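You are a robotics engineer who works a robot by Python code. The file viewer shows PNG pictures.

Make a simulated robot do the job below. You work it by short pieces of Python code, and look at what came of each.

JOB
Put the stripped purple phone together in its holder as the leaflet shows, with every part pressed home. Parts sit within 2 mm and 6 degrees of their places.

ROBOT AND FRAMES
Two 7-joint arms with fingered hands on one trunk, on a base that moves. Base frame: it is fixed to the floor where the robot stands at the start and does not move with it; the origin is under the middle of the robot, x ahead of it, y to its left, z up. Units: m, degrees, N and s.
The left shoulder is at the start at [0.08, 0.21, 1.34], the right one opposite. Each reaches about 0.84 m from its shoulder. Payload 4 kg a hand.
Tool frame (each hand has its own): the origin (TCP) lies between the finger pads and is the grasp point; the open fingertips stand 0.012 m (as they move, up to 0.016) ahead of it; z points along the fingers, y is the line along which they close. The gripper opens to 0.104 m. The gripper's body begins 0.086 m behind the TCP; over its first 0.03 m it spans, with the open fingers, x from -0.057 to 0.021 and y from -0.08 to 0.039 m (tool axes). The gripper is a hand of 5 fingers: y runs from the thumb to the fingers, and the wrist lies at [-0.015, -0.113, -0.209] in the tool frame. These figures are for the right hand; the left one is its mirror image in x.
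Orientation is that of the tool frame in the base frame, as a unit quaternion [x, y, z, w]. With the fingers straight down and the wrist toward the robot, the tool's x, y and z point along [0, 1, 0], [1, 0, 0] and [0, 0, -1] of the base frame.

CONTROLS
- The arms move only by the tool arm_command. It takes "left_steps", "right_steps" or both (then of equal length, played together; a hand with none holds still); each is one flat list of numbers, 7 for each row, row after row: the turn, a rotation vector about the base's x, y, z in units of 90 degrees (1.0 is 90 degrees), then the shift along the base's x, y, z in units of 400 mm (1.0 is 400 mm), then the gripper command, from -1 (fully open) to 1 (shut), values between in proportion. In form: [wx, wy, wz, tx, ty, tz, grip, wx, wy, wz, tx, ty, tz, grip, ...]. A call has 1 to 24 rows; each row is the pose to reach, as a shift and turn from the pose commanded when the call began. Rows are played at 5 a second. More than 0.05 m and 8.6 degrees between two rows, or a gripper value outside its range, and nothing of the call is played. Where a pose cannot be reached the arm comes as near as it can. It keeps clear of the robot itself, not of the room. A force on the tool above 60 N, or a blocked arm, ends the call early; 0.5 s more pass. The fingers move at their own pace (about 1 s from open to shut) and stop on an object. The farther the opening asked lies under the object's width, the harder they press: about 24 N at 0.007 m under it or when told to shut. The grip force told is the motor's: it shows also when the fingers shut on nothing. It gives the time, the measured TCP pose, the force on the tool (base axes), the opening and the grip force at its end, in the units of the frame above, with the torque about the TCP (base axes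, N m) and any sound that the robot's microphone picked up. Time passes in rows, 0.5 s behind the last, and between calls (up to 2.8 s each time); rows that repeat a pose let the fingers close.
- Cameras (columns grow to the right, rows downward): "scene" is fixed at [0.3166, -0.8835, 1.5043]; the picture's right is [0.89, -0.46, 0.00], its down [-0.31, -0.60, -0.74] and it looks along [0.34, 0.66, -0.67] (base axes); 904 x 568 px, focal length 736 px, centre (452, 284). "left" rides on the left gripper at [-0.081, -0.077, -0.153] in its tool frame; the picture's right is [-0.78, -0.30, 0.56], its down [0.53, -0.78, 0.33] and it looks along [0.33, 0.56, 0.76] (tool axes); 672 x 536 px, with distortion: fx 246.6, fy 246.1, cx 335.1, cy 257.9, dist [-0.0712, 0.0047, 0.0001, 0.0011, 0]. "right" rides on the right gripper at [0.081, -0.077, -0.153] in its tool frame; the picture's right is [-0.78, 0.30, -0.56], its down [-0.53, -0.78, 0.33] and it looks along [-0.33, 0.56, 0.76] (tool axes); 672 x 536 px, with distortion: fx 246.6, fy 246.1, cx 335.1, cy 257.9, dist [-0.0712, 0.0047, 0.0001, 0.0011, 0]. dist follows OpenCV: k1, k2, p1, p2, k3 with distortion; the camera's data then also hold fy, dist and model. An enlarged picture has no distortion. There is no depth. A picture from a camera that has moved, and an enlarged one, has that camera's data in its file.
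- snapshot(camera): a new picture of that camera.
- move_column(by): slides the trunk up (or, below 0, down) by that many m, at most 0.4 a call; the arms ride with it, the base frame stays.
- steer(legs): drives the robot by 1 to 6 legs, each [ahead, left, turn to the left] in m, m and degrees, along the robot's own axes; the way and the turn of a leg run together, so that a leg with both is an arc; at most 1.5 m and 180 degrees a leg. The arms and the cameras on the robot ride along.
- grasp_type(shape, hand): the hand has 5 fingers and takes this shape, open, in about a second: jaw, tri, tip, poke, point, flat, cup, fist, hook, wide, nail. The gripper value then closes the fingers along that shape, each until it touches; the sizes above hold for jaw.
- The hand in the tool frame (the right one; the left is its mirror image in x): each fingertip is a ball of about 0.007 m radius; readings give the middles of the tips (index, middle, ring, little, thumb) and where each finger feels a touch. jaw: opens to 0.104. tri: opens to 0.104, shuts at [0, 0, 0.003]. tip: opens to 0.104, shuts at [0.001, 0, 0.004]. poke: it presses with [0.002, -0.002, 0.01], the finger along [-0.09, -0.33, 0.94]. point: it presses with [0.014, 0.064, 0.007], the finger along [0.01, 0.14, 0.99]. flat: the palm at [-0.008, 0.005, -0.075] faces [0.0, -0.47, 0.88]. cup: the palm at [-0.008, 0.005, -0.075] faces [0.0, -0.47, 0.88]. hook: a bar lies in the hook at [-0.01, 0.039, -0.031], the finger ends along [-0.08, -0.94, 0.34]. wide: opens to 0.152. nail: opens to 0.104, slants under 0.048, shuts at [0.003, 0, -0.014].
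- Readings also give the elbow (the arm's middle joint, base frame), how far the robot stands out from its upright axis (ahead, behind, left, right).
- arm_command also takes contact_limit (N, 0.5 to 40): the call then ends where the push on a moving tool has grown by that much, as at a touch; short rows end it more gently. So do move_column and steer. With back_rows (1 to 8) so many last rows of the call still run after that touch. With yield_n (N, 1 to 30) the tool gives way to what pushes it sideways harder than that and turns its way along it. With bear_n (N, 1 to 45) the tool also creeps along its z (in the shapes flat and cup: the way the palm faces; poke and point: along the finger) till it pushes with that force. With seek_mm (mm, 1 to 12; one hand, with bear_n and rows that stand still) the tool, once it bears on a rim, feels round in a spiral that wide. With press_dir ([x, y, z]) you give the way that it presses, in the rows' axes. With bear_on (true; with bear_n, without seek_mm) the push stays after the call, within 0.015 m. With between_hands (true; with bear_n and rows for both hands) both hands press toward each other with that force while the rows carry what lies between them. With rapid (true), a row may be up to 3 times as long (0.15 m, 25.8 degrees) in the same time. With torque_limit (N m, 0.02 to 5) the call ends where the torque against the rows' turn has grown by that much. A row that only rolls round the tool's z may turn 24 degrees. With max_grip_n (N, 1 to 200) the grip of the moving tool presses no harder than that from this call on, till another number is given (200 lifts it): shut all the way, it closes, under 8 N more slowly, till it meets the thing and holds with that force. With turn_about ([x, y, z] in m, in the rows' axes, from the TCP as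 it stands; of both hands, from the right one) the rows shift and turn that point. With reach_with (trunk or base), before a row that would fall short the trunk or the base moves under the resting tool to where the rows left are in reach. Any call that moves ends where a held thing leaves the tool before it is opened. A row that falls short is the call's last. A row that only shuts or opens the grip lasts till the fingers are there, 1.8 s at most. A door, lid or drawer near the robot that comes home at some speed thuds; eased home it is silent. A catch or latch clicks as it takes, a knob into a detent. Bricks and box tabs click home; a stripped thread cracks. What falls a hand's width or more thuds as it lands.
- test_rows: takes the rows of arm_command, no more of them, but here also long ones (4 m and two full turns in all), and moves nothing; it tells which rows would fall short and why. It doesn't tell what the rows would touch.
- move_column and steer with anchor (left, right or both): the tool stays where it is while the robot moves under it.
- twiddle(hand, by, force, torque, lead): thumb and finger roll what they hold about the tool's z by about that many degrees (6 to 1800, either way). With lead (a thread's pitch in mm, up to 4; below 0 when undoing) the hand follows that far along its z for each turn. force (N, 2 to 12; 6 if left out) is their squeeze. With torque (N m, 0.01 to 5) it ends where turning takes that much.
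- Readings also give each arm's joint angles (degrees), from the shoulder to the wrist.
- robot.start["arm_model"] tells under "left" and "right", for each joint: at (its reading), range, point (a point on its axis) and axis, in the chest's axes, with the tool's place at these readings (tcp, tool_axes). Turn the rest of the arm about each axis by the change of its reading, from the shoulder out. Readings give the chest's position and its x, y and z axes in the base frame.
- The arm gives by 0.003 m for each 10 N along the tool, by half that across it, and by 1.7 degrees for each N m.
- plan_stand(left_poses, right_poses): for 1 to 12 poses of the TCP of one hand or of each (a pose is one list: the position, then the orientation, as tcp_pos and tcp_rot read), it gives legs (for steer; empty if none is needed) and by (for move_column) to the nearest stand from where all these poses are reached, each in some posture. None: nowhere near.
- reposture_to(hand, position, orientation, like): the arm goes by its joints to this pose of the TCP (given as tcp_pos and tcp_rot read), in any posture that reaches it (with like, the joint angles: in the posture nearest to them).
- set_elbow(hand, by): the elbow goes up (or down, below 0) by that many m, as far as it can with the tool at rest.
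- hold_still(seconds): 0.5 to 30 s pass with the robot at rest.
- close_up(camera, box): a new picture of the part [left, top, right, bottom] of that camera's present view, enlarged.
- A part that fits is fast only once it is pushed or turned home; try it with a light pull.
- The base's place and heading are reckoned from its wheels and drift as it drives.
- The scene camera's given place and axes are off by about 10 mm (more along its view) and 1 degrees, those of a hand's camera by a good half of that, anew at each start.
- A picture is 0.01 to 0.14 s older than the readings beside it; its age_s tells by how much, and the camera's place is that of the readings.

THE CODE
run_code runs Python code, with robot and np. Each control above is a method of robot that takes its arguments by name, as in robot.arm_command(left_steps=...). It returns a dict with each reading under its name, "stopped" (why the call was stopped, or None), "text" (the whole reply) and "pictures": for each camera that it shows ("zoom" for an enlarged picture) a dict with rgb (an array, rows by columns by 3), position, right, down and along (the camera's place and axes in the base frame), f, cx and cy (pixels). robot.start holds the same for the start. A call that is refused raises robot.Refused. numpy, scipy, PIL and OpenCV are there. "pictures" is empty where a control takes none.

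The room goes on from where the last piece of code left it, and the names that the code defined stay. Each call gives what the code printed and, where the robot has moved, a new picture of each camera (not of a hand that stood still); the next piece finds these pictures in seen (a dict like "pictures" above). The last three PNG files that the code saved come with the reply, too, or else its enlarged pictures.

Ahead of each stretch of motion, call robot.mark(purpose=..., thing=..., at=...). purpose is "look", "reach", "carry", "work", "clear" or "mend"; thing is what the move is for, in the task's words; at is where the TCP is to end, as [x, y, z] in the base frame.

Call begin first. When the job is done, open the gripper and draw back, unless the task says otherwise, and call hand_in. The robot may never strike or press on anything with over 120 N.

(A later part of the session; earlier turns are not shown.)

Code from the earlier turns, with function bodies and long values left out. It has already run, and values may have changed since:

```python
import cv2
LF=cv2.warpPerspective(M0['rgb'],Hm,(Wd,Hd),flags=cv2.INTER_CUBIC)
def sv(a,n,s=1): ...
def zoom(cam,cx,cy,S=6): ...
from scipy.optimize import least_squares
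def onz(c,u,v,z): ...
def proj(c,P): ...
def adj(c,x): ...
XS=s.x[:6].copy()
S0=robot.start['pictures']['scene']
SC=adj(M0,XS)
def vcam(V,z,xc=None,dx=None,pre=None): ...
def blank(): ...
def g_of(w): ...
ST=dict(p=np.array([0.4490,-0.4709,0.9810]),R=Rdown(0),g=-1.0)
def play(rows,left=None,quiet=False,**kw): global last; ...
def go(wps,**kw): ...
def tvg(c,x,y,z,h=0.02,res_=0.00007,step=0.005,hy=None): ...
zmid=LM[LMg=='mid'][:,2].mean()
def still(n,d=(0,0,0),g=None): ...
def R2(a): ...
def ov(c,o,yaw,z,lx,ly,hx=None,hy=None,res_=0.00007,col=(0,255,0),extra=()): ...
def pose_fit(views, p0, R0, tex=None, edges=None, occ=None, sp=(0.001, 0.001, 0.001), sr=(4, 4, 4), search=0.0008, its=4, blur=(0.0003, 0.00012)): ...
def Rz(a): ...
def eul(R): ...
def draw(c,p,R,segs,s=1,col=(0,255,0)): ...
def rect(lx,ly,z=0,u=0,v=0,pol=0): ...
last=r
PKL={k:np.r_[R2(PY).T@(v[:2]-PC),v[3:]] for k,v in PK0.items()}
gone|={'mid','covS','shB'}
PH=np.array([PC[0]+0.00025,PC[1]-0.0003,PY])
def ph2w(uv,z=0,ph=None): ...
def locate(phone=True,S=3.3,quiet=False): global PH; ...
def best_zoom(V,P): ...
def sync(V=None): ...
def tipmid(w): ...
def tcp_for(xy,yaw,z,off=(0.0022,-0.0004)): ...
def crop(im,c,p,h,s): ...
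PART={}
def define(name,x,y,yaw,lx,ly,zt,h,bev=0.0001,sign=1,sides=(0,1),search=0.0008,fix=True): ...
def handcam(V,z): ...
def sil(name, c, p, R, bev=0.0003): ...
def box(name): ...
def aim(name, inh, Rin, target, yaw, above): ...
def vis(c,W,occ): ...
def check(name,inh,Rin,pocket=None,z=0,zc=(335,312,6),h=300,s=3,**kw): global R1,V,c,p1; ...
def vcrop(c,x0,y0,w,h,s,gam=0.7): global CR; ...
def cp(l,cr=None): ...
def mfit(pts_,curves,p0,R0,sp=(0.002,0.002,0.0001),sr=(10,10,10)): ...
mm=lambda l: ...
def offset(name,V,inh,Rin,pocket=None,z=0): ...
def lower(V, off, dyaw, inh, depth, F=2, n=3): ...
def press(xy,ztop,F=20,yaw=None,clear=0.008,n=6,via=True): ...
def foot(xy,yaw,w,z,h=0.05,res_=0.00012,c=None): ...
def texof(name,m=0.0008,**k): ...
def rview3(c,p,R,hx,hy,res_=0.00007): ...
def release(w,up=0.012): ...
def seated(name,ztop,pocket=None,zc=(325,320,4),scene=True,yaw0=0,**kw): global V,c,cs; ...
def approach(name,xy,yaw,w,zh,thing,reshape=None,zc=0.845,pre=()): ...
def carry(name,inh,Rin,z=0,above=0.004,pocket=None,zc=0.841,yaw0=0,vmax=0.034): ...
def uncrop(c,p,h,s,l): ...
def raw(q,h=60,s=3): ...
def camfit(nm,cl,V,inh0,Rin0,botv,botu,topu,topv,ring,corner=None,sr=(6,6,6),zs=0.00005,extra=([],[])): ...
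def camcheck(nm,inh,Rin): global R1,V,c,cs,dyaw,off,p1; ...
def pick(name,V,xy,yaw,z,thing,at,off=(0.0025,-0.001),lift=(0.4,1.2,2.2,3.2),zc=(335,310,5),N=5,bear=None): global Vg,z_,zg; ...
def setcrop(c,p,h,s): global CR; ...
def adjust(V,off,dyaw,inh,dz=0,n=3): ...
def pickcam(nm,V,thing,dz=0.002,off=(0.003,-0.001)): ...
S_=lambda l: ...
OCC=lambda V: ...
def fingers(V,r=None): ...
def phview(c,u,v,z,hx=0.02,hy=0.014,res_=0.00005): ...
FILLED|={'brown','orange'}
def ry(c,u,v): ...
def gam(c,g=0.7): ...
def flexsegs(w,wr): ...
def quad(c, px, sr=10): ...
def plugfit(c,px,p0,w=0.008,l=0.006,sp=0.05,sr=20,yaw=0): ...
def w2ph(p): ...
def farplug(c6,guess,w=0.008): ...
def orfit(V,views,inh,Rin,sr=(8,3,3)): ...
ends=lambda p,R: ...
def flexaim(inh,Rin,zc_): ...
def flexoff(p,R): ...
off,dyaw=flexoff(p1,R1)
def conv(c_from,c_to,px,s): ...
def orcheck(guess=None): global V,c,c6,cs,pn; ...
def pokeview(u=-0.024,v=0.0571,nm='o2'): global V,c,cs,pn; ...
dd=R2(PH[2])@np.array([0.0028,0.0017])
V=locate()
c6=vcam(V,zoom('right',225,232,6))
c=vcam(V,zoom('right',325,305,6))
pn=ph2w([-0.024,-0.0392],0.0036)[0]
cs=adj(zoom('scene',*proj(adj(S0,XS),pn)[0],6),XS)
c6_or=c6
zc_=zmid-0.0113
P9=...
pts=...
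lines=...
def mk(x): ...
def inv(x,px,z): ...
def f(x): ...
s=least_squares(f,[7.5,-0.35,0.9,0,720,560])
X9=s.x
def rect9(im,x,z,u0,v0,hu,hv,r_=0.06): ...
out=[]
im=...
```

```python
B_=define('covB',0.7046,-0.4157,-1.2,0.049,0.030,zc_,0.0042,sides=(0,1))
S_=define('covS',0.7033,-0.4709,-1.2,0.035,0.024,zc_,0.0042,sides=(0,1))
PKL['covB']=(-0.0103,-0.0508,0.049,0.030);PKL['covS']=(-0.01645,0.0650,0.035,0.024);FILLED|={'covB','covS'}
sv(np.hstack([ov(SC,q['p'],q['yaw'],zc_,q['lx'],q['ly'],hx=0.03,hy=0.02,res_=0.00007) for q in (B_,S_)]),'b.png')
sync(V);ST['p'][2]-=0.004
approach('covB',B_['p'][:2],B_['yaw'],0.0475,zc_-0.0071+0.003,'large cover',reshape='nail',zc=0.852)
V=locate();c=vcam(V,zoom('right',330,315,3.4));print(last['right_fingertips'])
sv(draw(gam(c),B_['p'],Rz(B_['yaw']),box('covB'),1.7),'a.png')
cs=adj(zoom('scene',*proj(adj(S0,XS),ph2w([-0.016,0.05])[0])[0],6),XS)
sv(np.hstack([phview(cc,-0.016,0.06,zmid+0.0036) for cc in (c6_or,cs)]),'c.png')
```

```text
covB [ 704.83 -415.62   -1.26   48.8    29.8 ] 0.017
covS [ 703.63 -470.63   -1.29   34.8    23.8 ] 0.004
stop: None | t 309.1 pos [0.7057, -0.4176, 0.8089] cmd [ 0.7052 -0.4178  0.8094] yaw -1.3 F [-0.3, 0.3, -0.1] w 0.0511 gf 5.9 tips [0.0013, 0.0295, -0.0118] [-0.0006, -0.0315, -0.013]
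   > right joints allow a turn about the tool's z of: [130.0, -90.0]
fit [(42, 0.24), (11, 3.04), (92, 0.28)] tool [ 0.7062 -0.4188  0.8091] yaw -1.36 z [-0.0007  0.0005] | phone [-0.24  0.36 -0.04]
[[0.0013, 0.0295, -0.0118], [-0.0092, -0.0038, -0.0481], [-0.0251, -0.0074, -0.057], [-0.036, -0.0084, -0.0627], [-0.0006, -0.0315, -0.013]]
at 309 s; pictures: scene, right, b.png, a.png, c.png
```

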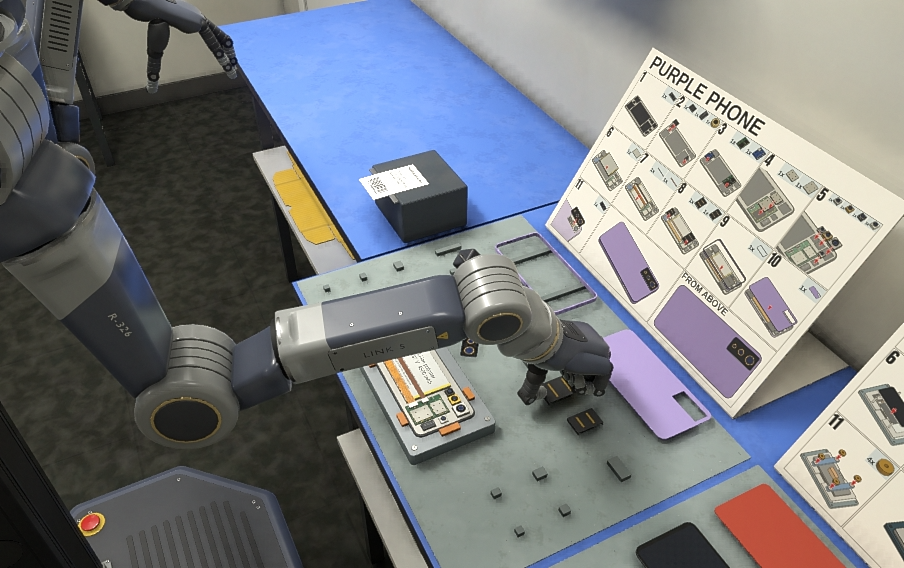

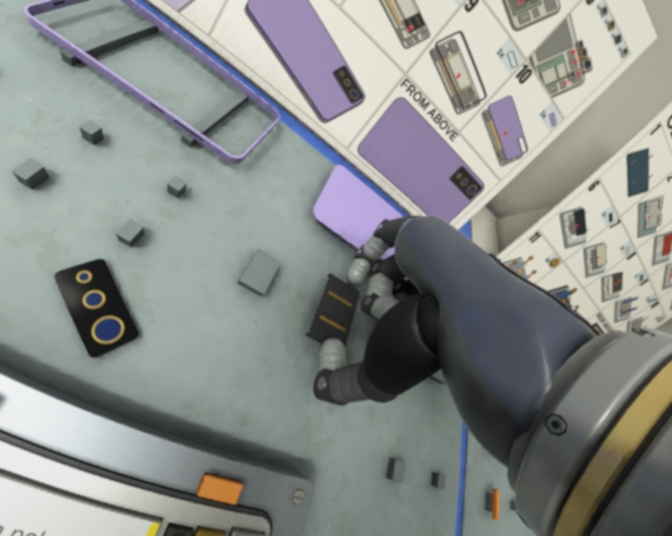

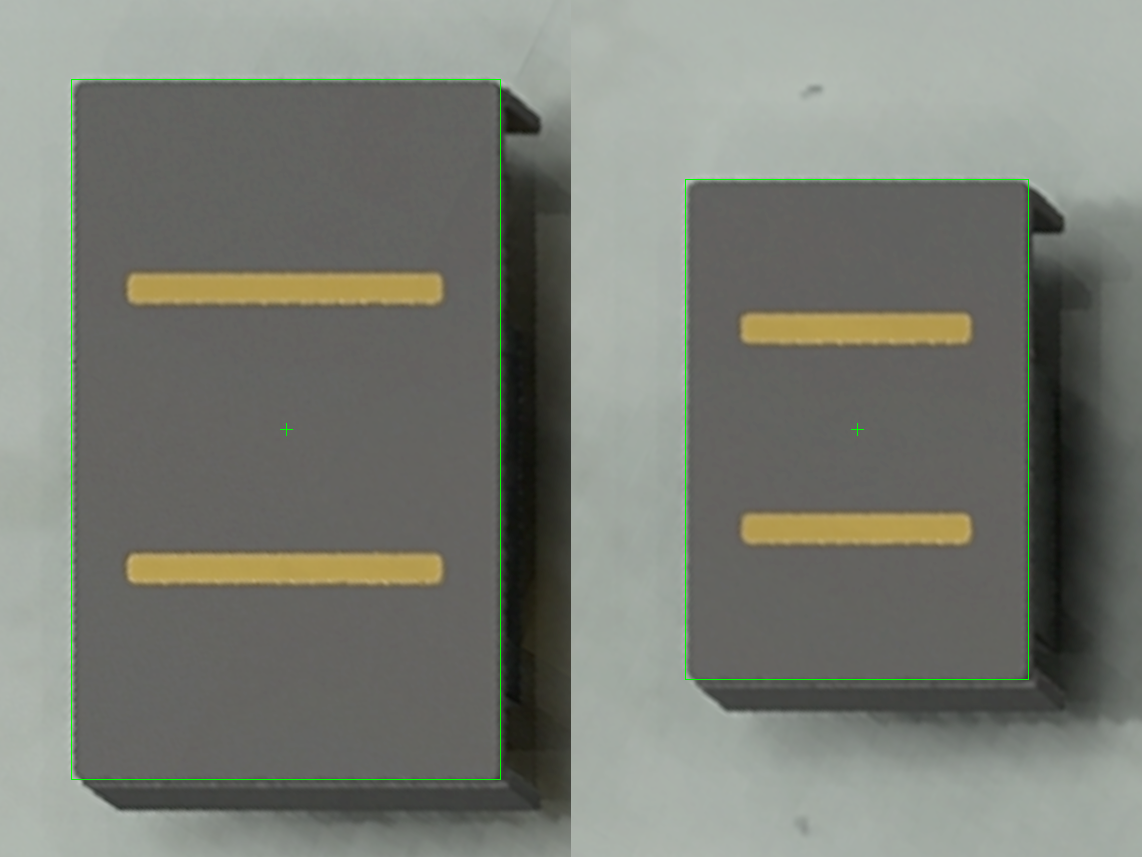

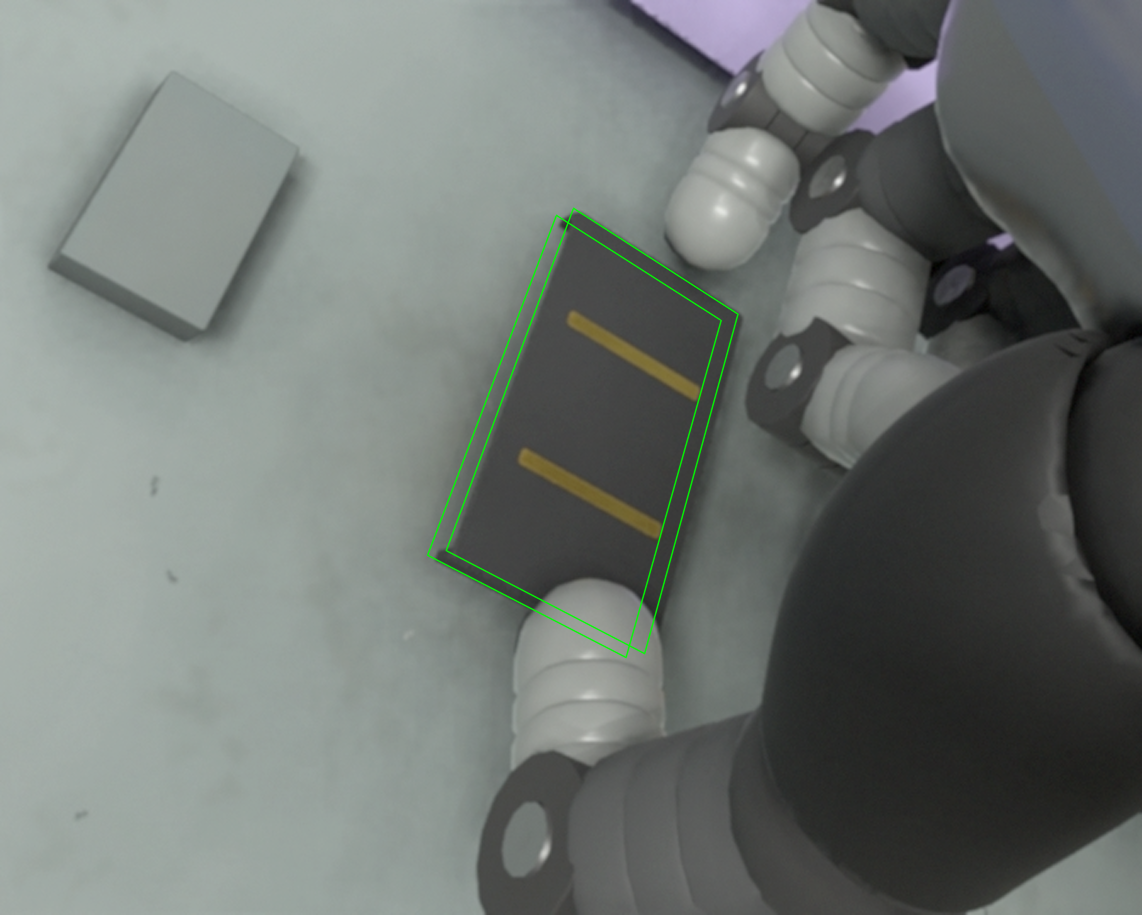

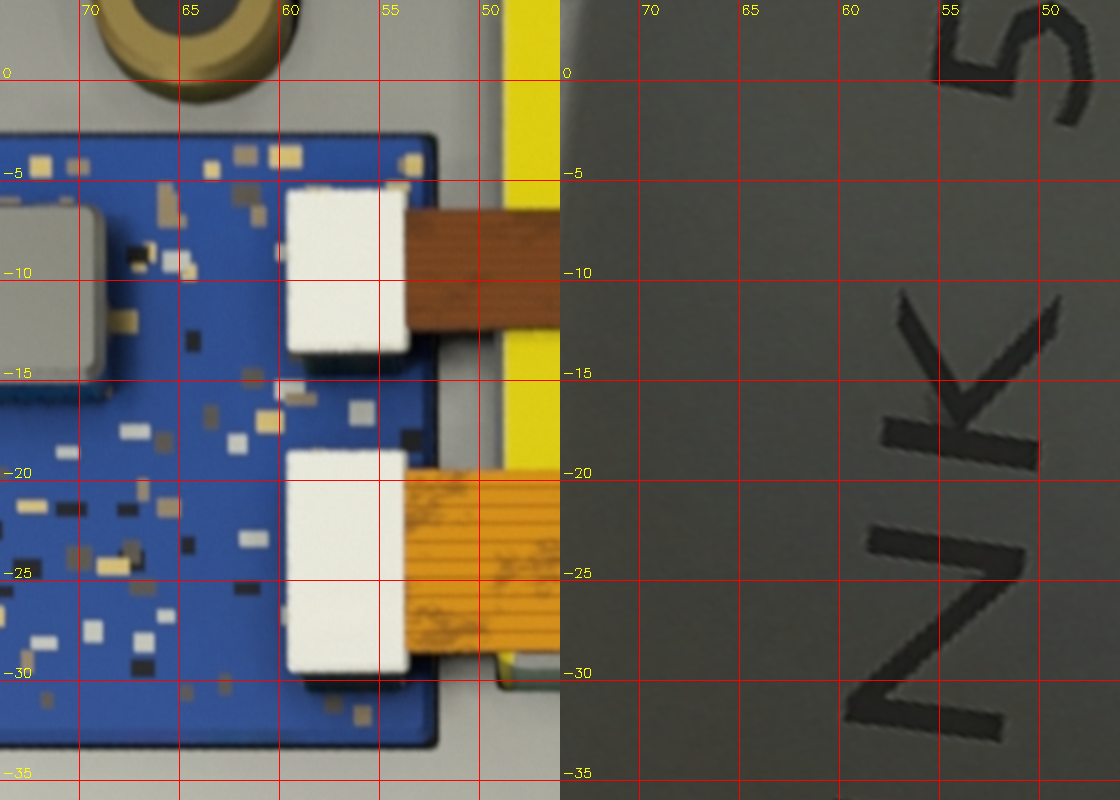

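```python
def stripes(c,p,R,name):
    du,l={'covB':(0.0098,0.022),'covS':(0.007,0.016)}[name]
    return [(np.array(a)+[s*du,0,0],np.array(b)+[s*du,0,0],0) for s in(1,-1) for a,b,_ in rect(0.002,l,0)]
def covfit(name,V,views,p,R,zfix=0.001,sr=(2,2,3),occs=True,search=0.0012):
    E=stripes(None,p,R,name);P=PART[name]
    Es=[E+[e for e in sil(name,cc,p,R) if abs(e[0][2])<0.001] for cc in views]
    return pose_fit(views,p,R,edges=Es,occ=fingers(V)+OCC(V) if occs else None,sp=(0.002,0.002,zfix),sr=sr,search=search,its=4)
c=vcam(V,zoom('right',335,310,5))
p1,R1=covfit('covB',V,[c,SC],B_['p'],Rz(B_['yaw']),occs=False,sr=(0.3,0.3,1));print(p1,(p1-B_['p'])*1000,eul(R1))
sv(draw(gam(c),p1,R1,box('covB')+stripes(c,p1,R1,'covB'),1.7),'a.png')
```

```text
[(('edge', 0, 248), 0.55), (('edge', 1, 256), 0.38)]
[ 0.7044 -0.4162  0.8144] [-0.4292 -0.5434  0.9715] [-1.17  0.01 -0.04]
at 309 s; pictures: a.png
```

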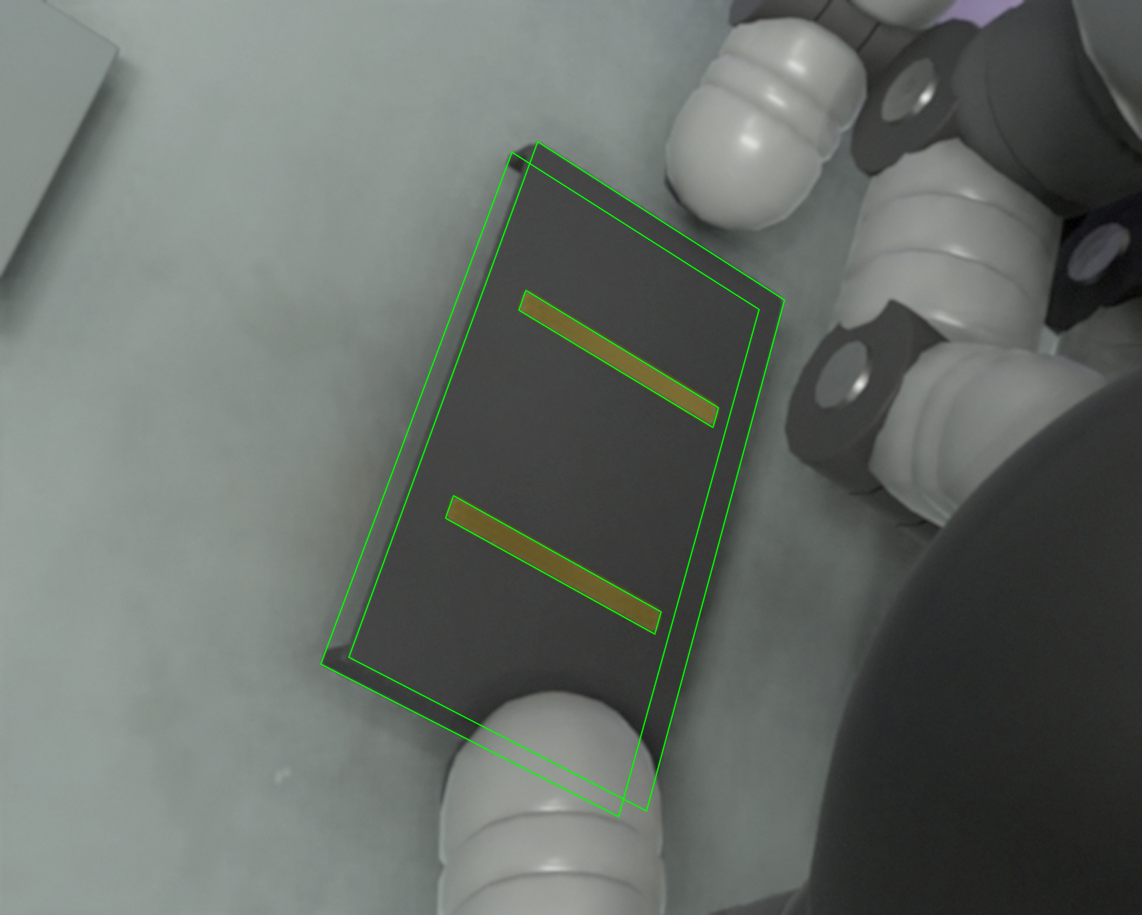

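```python
B_['p']=p1.copy();B_['yaw']=-1.2
S_['p']=onz(SC,*proj(SC,S_['p'])[0],p1[2]);print(S_['p'])
last=robot.hold_still(seconds=0.5);print(last['right_fingertips'],last['right_gripper_width'],last['right_gripper_force'],last.get('right_touch'))
V=locate();print(V['R'].inv().apply(B_['p']-V['p']))
blank()
```

```text
[ 0.7031 -0.4712  0.8144]
[[0.0017, 0.031, -0.0142], [-0.0093, -0.0033, -0.0473], [-0.0255, -0.0067, -0.0551], [-0.0356, -0.0084, -0.0619], [0.0011, -0.0316, -0.014]] 0.0484 0.1 None
fit [(42, 0.7), (11, 1.22), (92, 0.29)] tool [ 0.7061 -0.4187  0.8094] yaw -1.41 z [-0.0007  0.0004] | phone [-0.23  0.36 -0.04]
[ 0.0025 -0.0018 -0.0051]
at 310 s; pictures: scene, z.png
```

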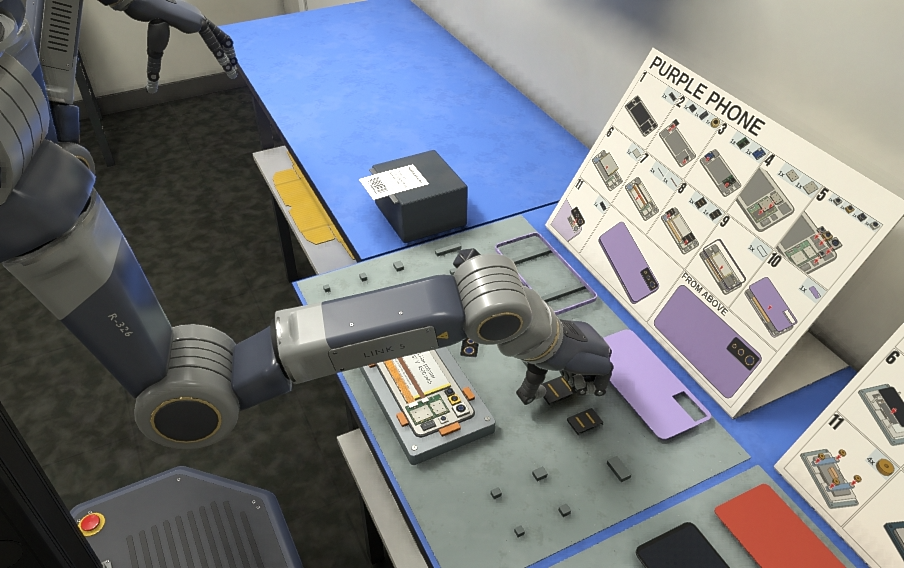

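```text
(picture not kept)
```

```python
tp=tcp_for(B_['p'],-1.3,0.8051,(0.001,-0.0002));sync(V);dd=tp-V['p']
play([[0,0,0,*dd[:2],-0.0005,ST['g']],[0,0,0,*dd[:2],-0.0015,ST['g']],[0,0,0,*dd[:2],-0.003,ST['g']],[0,0,0,*dd,ST['g']],[0,0,0,*dd,ST['g']]])
play(still(1,g=1),max_grip_n=5)
gone.add('covB');Vg=locate(phone=False);sync(Vg)
tg=ph2w(PKL['covB'][:2])[0]
robot.mark(purpose='carry',thing='large cover',at=[tg[0],tg[1]-0.001,zmid-0.003])
inh=Vg['R'].inv().apply(B_['p']-Vg['p']);Rin=Vg['R'].inv()*Rz(B_['yaw']);print(inh)
go([(Vg['p']+[0,0,0.012],None,1),(np.r_[0.685,-0.41,0.836],None,1),(np.r_[0.615,-0.392,0.84],None,1)],vmax=0.016)
V=locate();c=vcam(V,zoom('right',335,310,5))
p1,R1=covfit('covB',V,[c],V['p']+V['R'].apply(inh),V['R']*Rin,zfix=0.0003);print(V['R'].inv().apply(p1-V['p']),eul(R1))
sv(draw(gam(c),p1,R1,box('covB')+stripes(c,p1,R1,'covB'),1.5),'a.png')
cw=best_zoom(V,ph2w([-0.016,0.057],0.0036));print(proj(V['full'],ph2w([-0.016,0.057],0.0036)),cw['position'])
sv(np.hstack([phview(cc,-0.016,0.06,zmid+0.0036) for cc in (c6_or,cw)]),'c.png')
```

```text
stop: None | t 310.7 pos [0.7063, -0.4158, 0.8041] cmd [ 0.7046 -0.4172  0.8051] yaw -1.3 F [1.2, 0.2, 0.3] w 0.0483 gf 0.1 tips [0.0017, 0.031, -0.0142] [0.0011, -0.0316, -0.014]
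   > right joints allow a turn about the tool's z of: [130.0, -90.0]
stop: None | t 311.8 pos [0.7049, -0.4157, 0.8045] cmd [ 0.7046 -0.4172  0.8051] yaw -1.3 F [-0.8, -0.2, 1.3] w 0.0428 gf 4.5 tips [0.0011, 0.0288, -0.0139] [0.0012, -0.0292, -0.0148]
   > right_mean force: [-0.13, -0.18, 0.71]
   > right_touch: [[-0.0023, 0.026, -0.0081], -, -, -, [-0.0009, -0.0237, -0.008]]
   > right joints allow a turn about the tool's z of: [130.0, -90.0]
fit [(34, 0.21)] tool [ 0.7057 -0.4172  0.8045] yaw -1.35 z [-0.0005  0.0008] | phone [-0.23  0.36 -0.04]
[ 0.001  -0.0014 -0.01  ]
stop: None | t 314.0 pos [0.6148, -0.3899, 0.8393] cmd [ 0.615 -0.392  0.84 ] yaw -1.5 F [-0.5, 0.1, 0.5] w 0.0423 gf 5.4 tips [0.0019, 0.029, -0.0139] [0.0012, -0.0292, -0.0148]
   > right_touch: [[-0.0023, 0.0251, -0.0074], -, -, -, [-0.0018, -0.024, -0.0075]]
   > right joints allow a turn about the tool's z of: [200.0, -190.0]
fit [(54, 0.41), (111, 0.17), (89, 0.34)] tool [ 0.6155 -0.3924  0.8396] yaw -1.37 z [ 0.0008 -0.0001] | phone [-0.23  0.36 -0.05]
[(('edge', 0, 242), 0.45)]
[ 0.0014 -0.0005 -0.0098] [-0.76  0.75 -4.14]
[[ 69.9173 334.3196]] [ 0.5464 -0.3087  0.9912]
at 314 s; pictures: scene, right, a.png, c.png
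```

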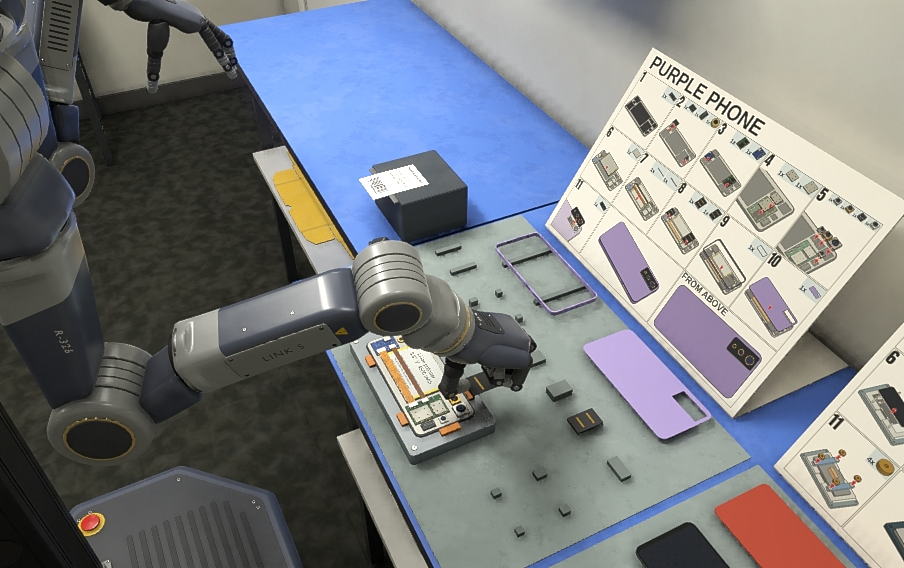

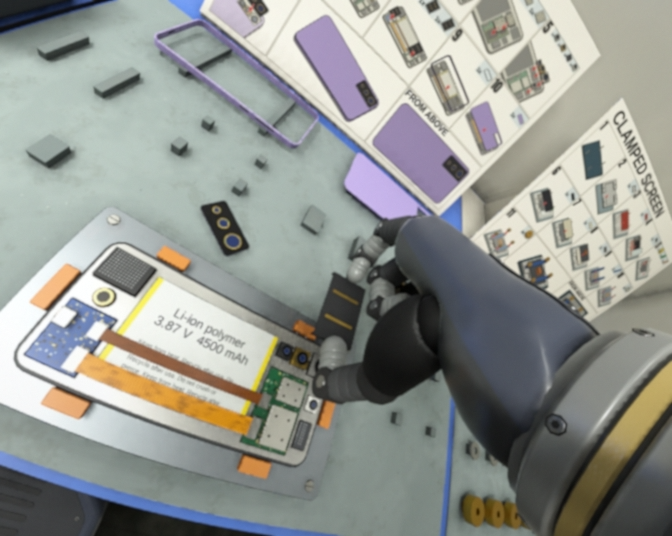

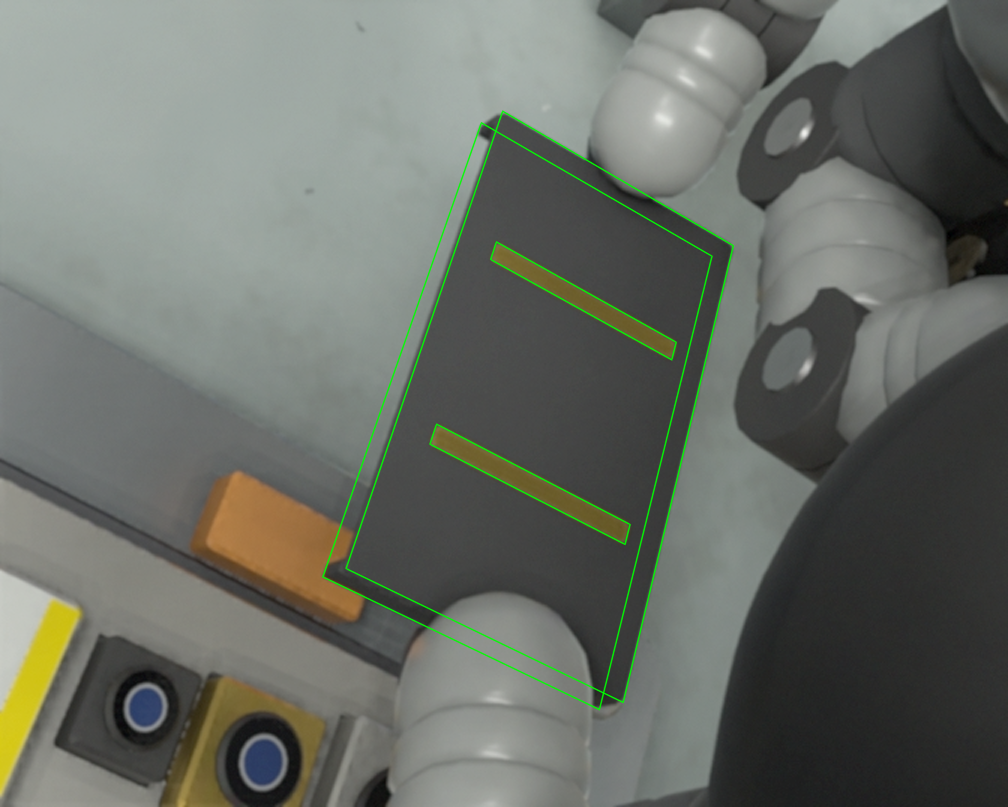

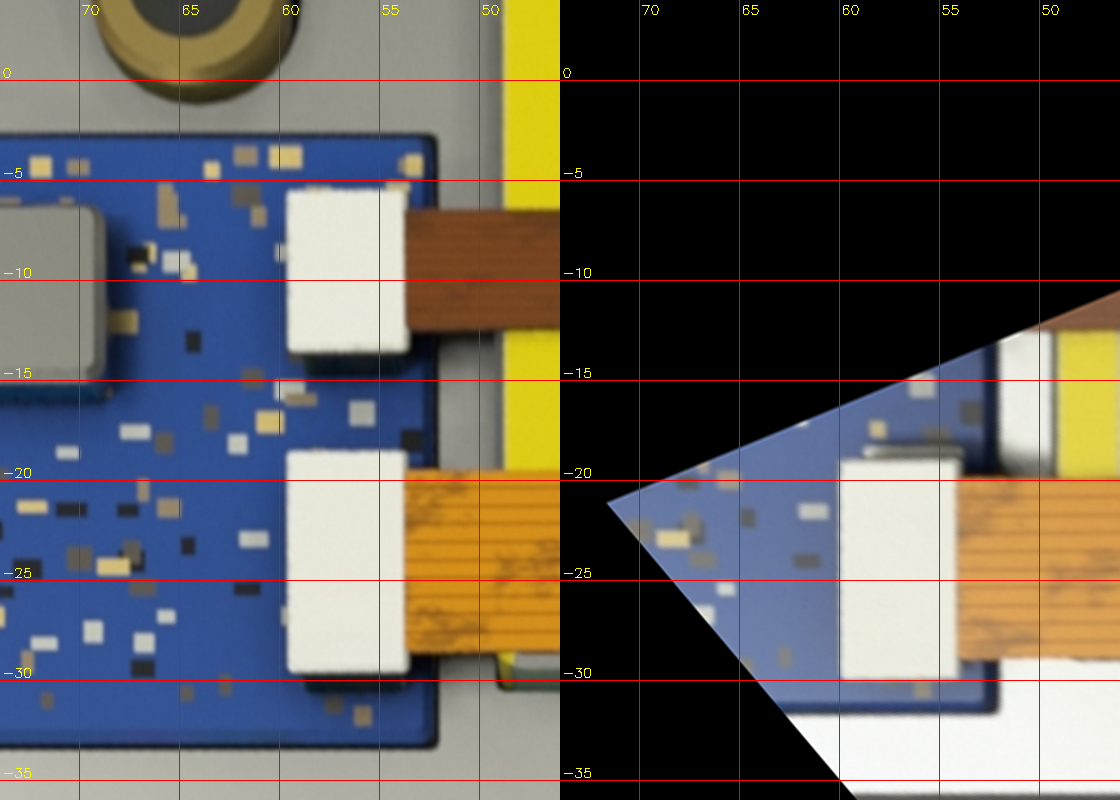

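```python
cw=vcam(V,zoom('right',75,330,6));cs=adj(zoom('scene',*proj(adj(S0,XS),ph2w([-0.016,0.05])[0])[0],6),XS)
sv(np.hstack([phview(cc,-0.016,0.06,zmid+0.0036,hy=0.012) for cc in (c6_or,cw,cs)]),'c.png')
sv(crop(draw(gam(cs),ph2w([-0.024,0.0571],0.0036)[0],Rz(PH[2]),[],7),cs,ph2w([-0.016,0.0571],0.0036)[0],420,7),'b.png')
```

```text
at 314 s; pictures: c.png, b.png
```

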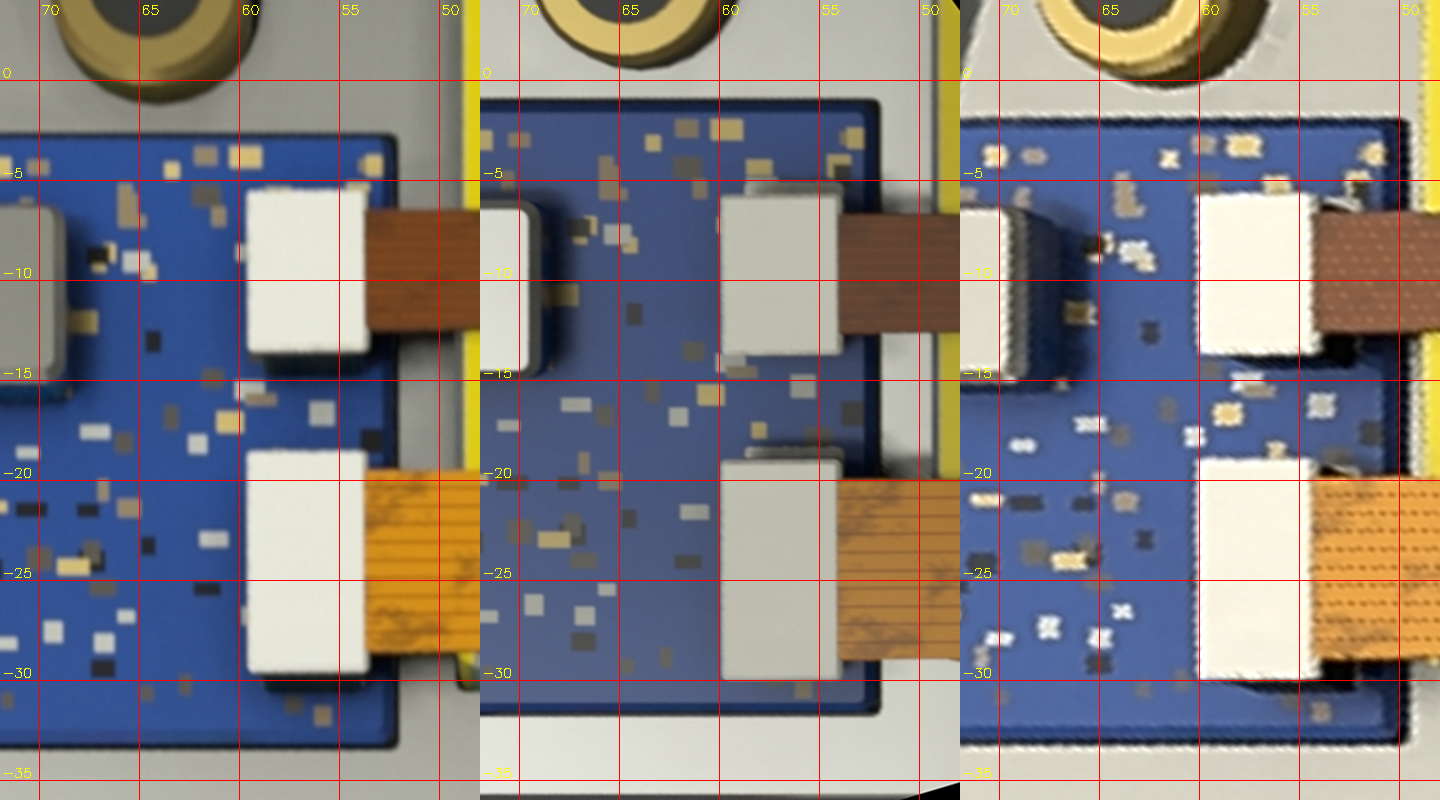

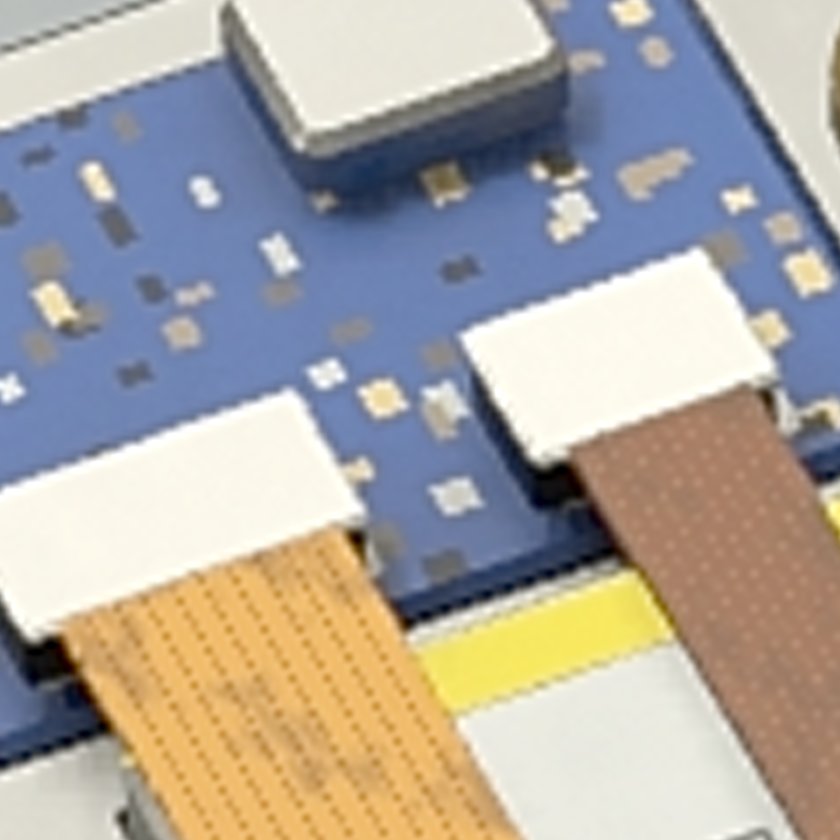

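```python
inh=V['R'].inv().apply(p1-V['p']);Rin=V['R'].inv()*R1
def covcheck(name,z=0.0042):
    global V,c,cs,p1,R1,inh,Rin,off,dyaw
    V=locate();c=vcam(V,zoom('right',335,310,5));tg=ph2w(PKL[name][:2],z)[0];cs=adj(zoom('scene',*proj(adj(S0,XS),tg)[0],6),XS)
    p1,R1=covfit(name,V,[c,cs],V['p']+V['R'].apply(inh),V['R']*Rin,zfix=0.0005,search=0.0008);inh=V['R'].inv().apply(p1-V['p']);Rin=V['R'].inv()*R1
    b=p1+R1.apply([0,0,-0.002]);off=np.r_[(b-tg)[:2],0];dyaw=eul(R1)[0]-PH[2];print('inh',inh,'pos',w2ph(p1),'off',off*1000,'dyaw %.2f'%dyaw,eul(R1))
    S=box(name)+stripes(c,p1,R1,name)
    sv(np.hstack([crop(draw(gam(c),p1,R1,S,1.6),c,p1,380,1.6),crop(draw(gam(cs),p1,R1,S,2.4),cs,p1,380,2.4)]),'a.png')
sync(V)
tp,ty=aim('covB',inh,Rin,tg,PH[2],0.0062);print(tp,ty)
go([(np.r_[tp[:2]+[0.012,-0.002],0.836],ty,1),(np.r_[tp[:2],tp[2]+0.004],None,1),(tp,None,1)],vmax=0.016)
covcheck('covB')
```

```text
[ 0.545  -0.3814  0.8253] -1.9396100713343736
stop: None | t 315.9 pos [0.5439, -0.3798, 0.8271] cmd [ 0.545  -0.3814  0.8253] yaw -1.9 F [-0.7, 0.9, 0.4] w 0.0423 gf 5.5 tips [0.0019, 0.029, -0.0139] [0.0012, -0.0292, -0.0148]
   > right_touch: [[-0.0035, 0.0253, -0.0072], -, -, -, [-0.002, -0.0243, -0.0074]]
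   > right joints allow a turn about the tool's z of: [100.0, -210.0]
fit [(60, 0.34), (109, 0.25), (39, 1.52)] tool [ 0.5446 -0.3805  0.8263] yaw -1.84 z [-0.0069  0.0035] | phone [-0.26  0.36 -0.1 ]
[(('edge', 0, 237), 0.52), (('edge', 1, 85), 0.67)]
inh [ 0.0014 -0.0006 -0.0098] pos [-10.5871 -49.6464  11.2879] off [-0.2919  1.0097  0.    ] dyaw 0.26 [-1.12  0.93 -4.31]
at 316 s; pictures: scene, right, a.png
```

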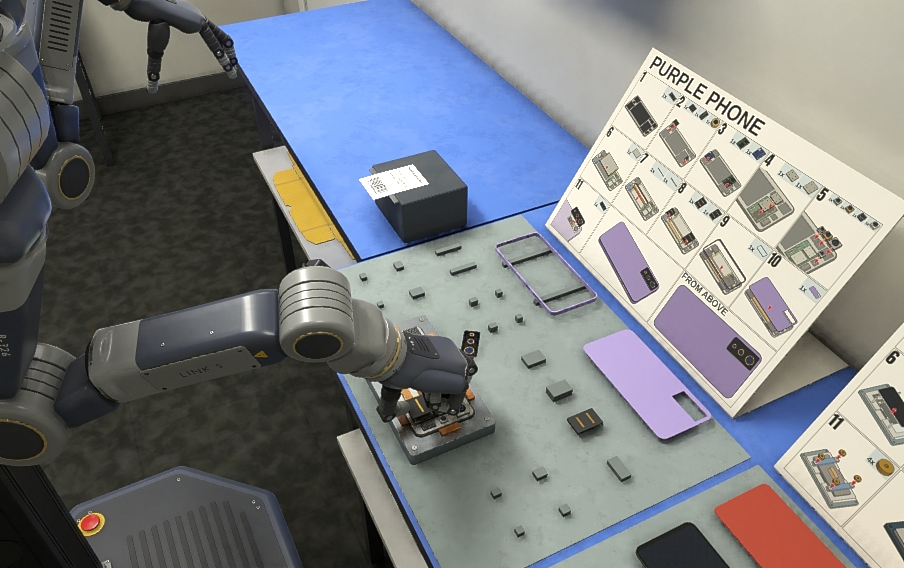

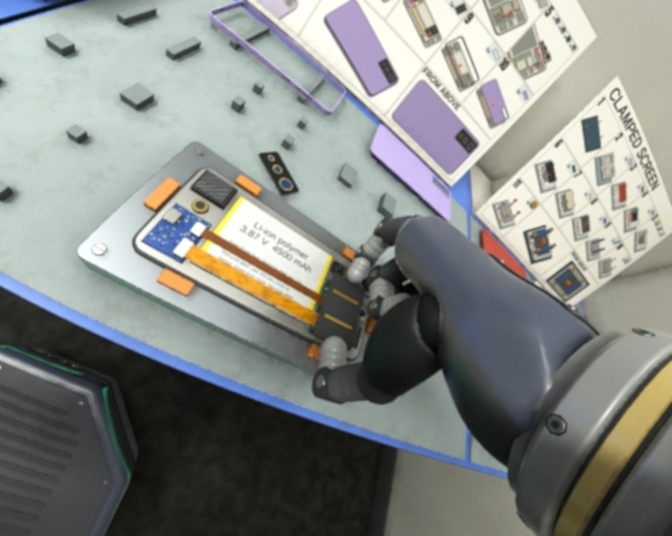

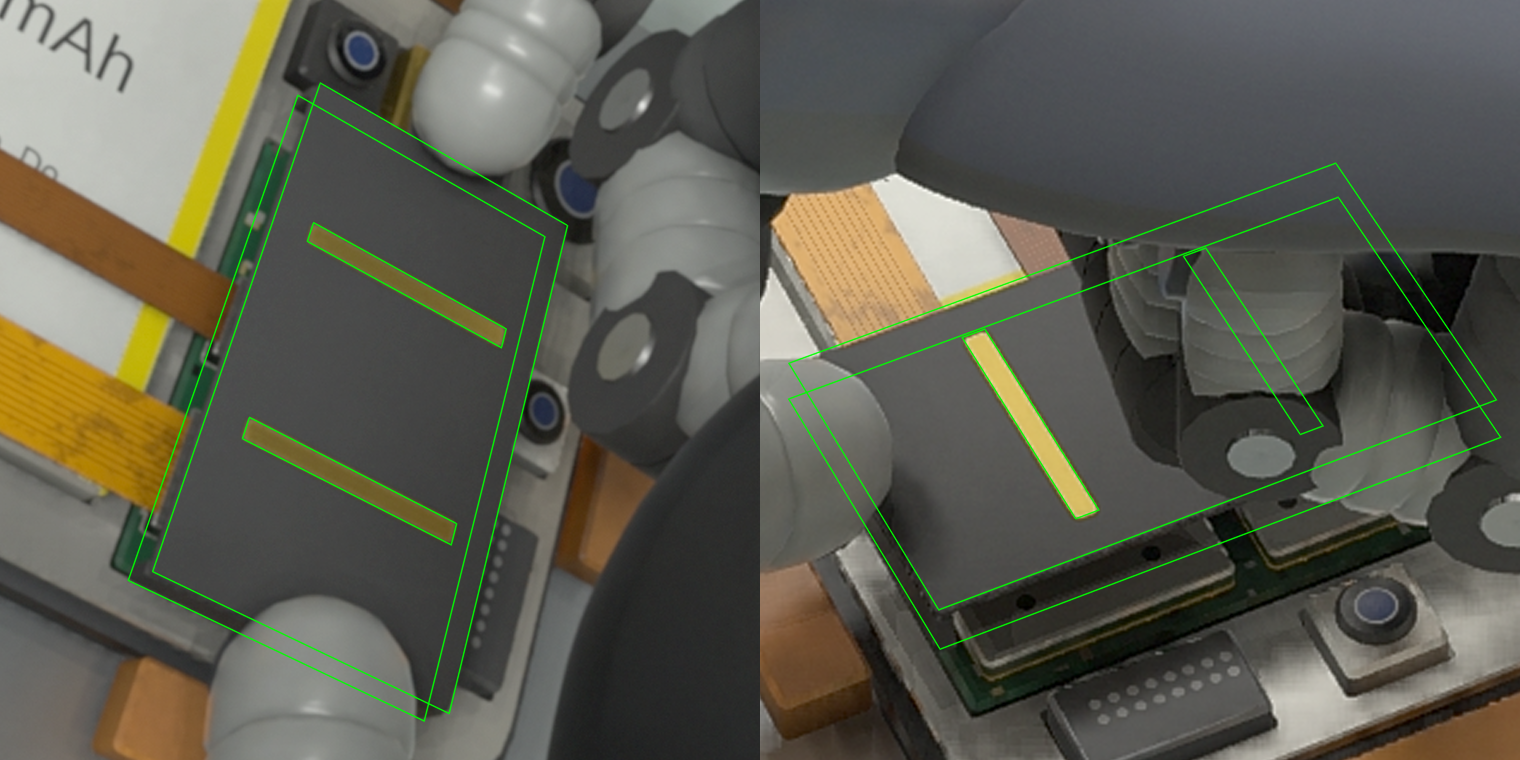

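```python
adjust(V,off,0,inh,dz=-0.0043,n=3)
covcheck('covB')
```

```text
stop: None | t 316.7 pos [0.5434, -0.3797, 0.8214] cmd [ 0.5449 -0.3815  0.822 ] yaw -1.9 F [-0.6, -0.1, 0.5] w 0.0427 gf 4.7 tips [0.0019, 0.029, -0.0139] [0.0013, -0.0286, -0.0143]
   > right_touch: [[-0.0021, 0.0263, -0.0072], -, -, -, [-0.002, -0.024, -0.0075]]
   > right joints allow a turn about the tool's z of: [100.0, -210.0]
fit [(58, 0.38), (111, 0.24), (38, 1.1)] tool [ 0.5447 -0.3819  0.8217] yaw -1.86 z [-0.0071  0.0045] | phone [-0.3   0.36 -0.12]
[(('edge', 0, 237), 0.57), (('edge', 1, 84), 0.58)]
inh [ 0.0013 -0.0005 -0.0097] pos [-10.3425 -51.1318   6.6288] off [-0.0771 -0.4488  0.    ] dyaw 0.14 [-1.26  0.76 -3.39]
at 317 s; pictures: scene, right, a.png
```

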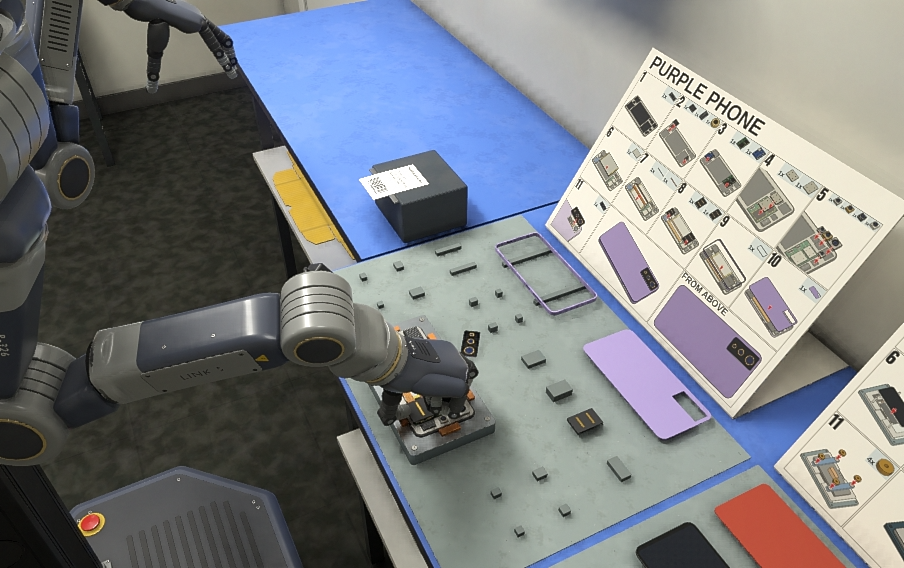

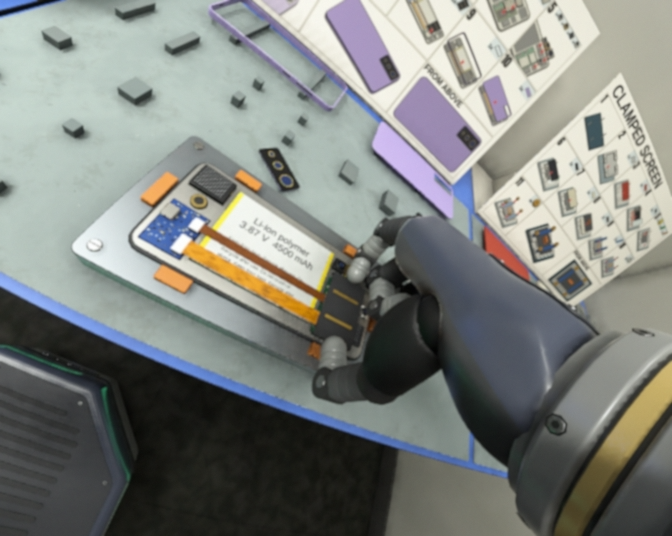

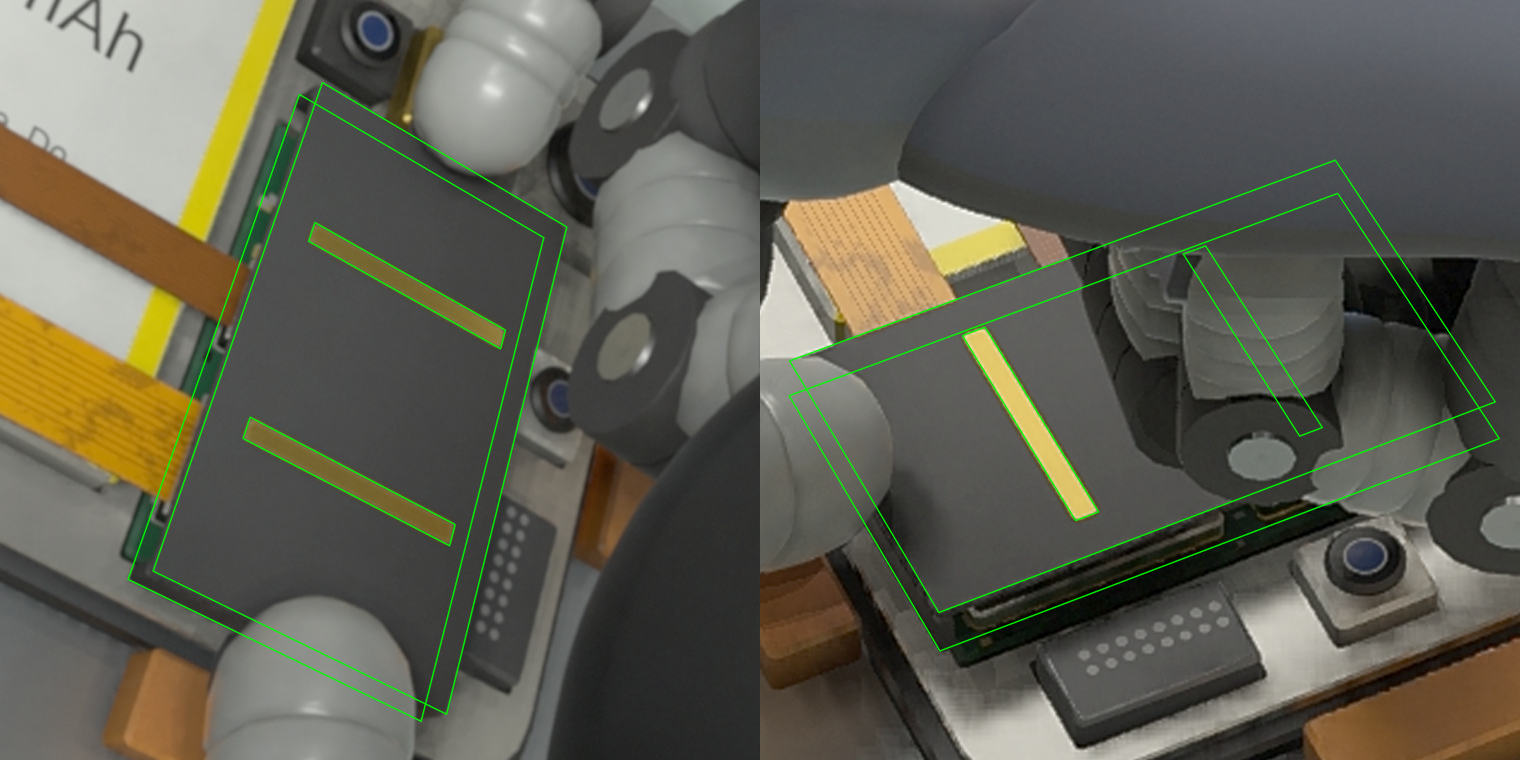

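```python
sync(V);g=g_of(0.0478)
robot.mark(purpose='work',thing='large cover',at=list(V['p']))
play([[0,0,0,0,0.0002,0.0002,g],[0,0,0,0,0.0002,0.0008,g],[0,0,0,0,0,0.004,g],[0,0,0,0,-0.0005,0.0055,g_of(0.036)],[0,0,0,0,-0.001,0.005,g_of(0.022)]])
def covseat(name,z):
    global V,c,cs,p1,R1
    V=locate();c=vcam(V,zoom('right',335,310,5));tg=ph2w(PKL[name][:2],z)[0];cs=adj(zoom('scene',*proj(adj(S0,XS),tg)[0],6),XS)
    p1,R1=covfit(name,V,[c,cs],tg,Rz(PH[2]),zfix=0.001,search=0.0012);print('pos',w2ph(p1),'target',PKL[name][:2],'dyaw %.2f'%(eul(R1)[0]-PH[2]),eul(R1))
    S=box(name)+stripes(c,p1,R1,name)
    sv(np.hstack([crop(draw(gam(c),p1,R1,S,1.6),c,p1,380,1.6),crop(draw(gam(cs),p1,R1,S,2.4),cs,p1,380,2.4)]),'a.png')
covseat('covB',0.0054)
```

```text
stop: None | t 319.5 pos [0.5435, -0.3809, 0.8269] cmd [ 0.5447 -0.3829  0.8267] yaw -1.9 F [0.0, -0.9, -0.3] w 0.0218 gf 0.0 tips [0.0028, 0.0183, -0.0137] [0.0015, -0.0186, -0.0155]
   > right joints allow a turn about the tool's z of: [100.0, -210.0]
fit [(52, 0.33), (111, 0.27), (37, 1.31)] tool [ 0.5444 -0.3824  0.8262] yaw -1.85 z [-0.0073  0.004 ] | phone [-0.23  0.31 -0.11]
[(('edge', 0, 157), 0.74), (('edge', 1, 101), 1.03)]
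pos [-10.2807 -51.7587   5.169 ] target (-0.0103, -0.0508) dyaw -0.05 [-1.44 -1.05  0.2 ]
at 319 s; pictures: scene, right, a.png
```

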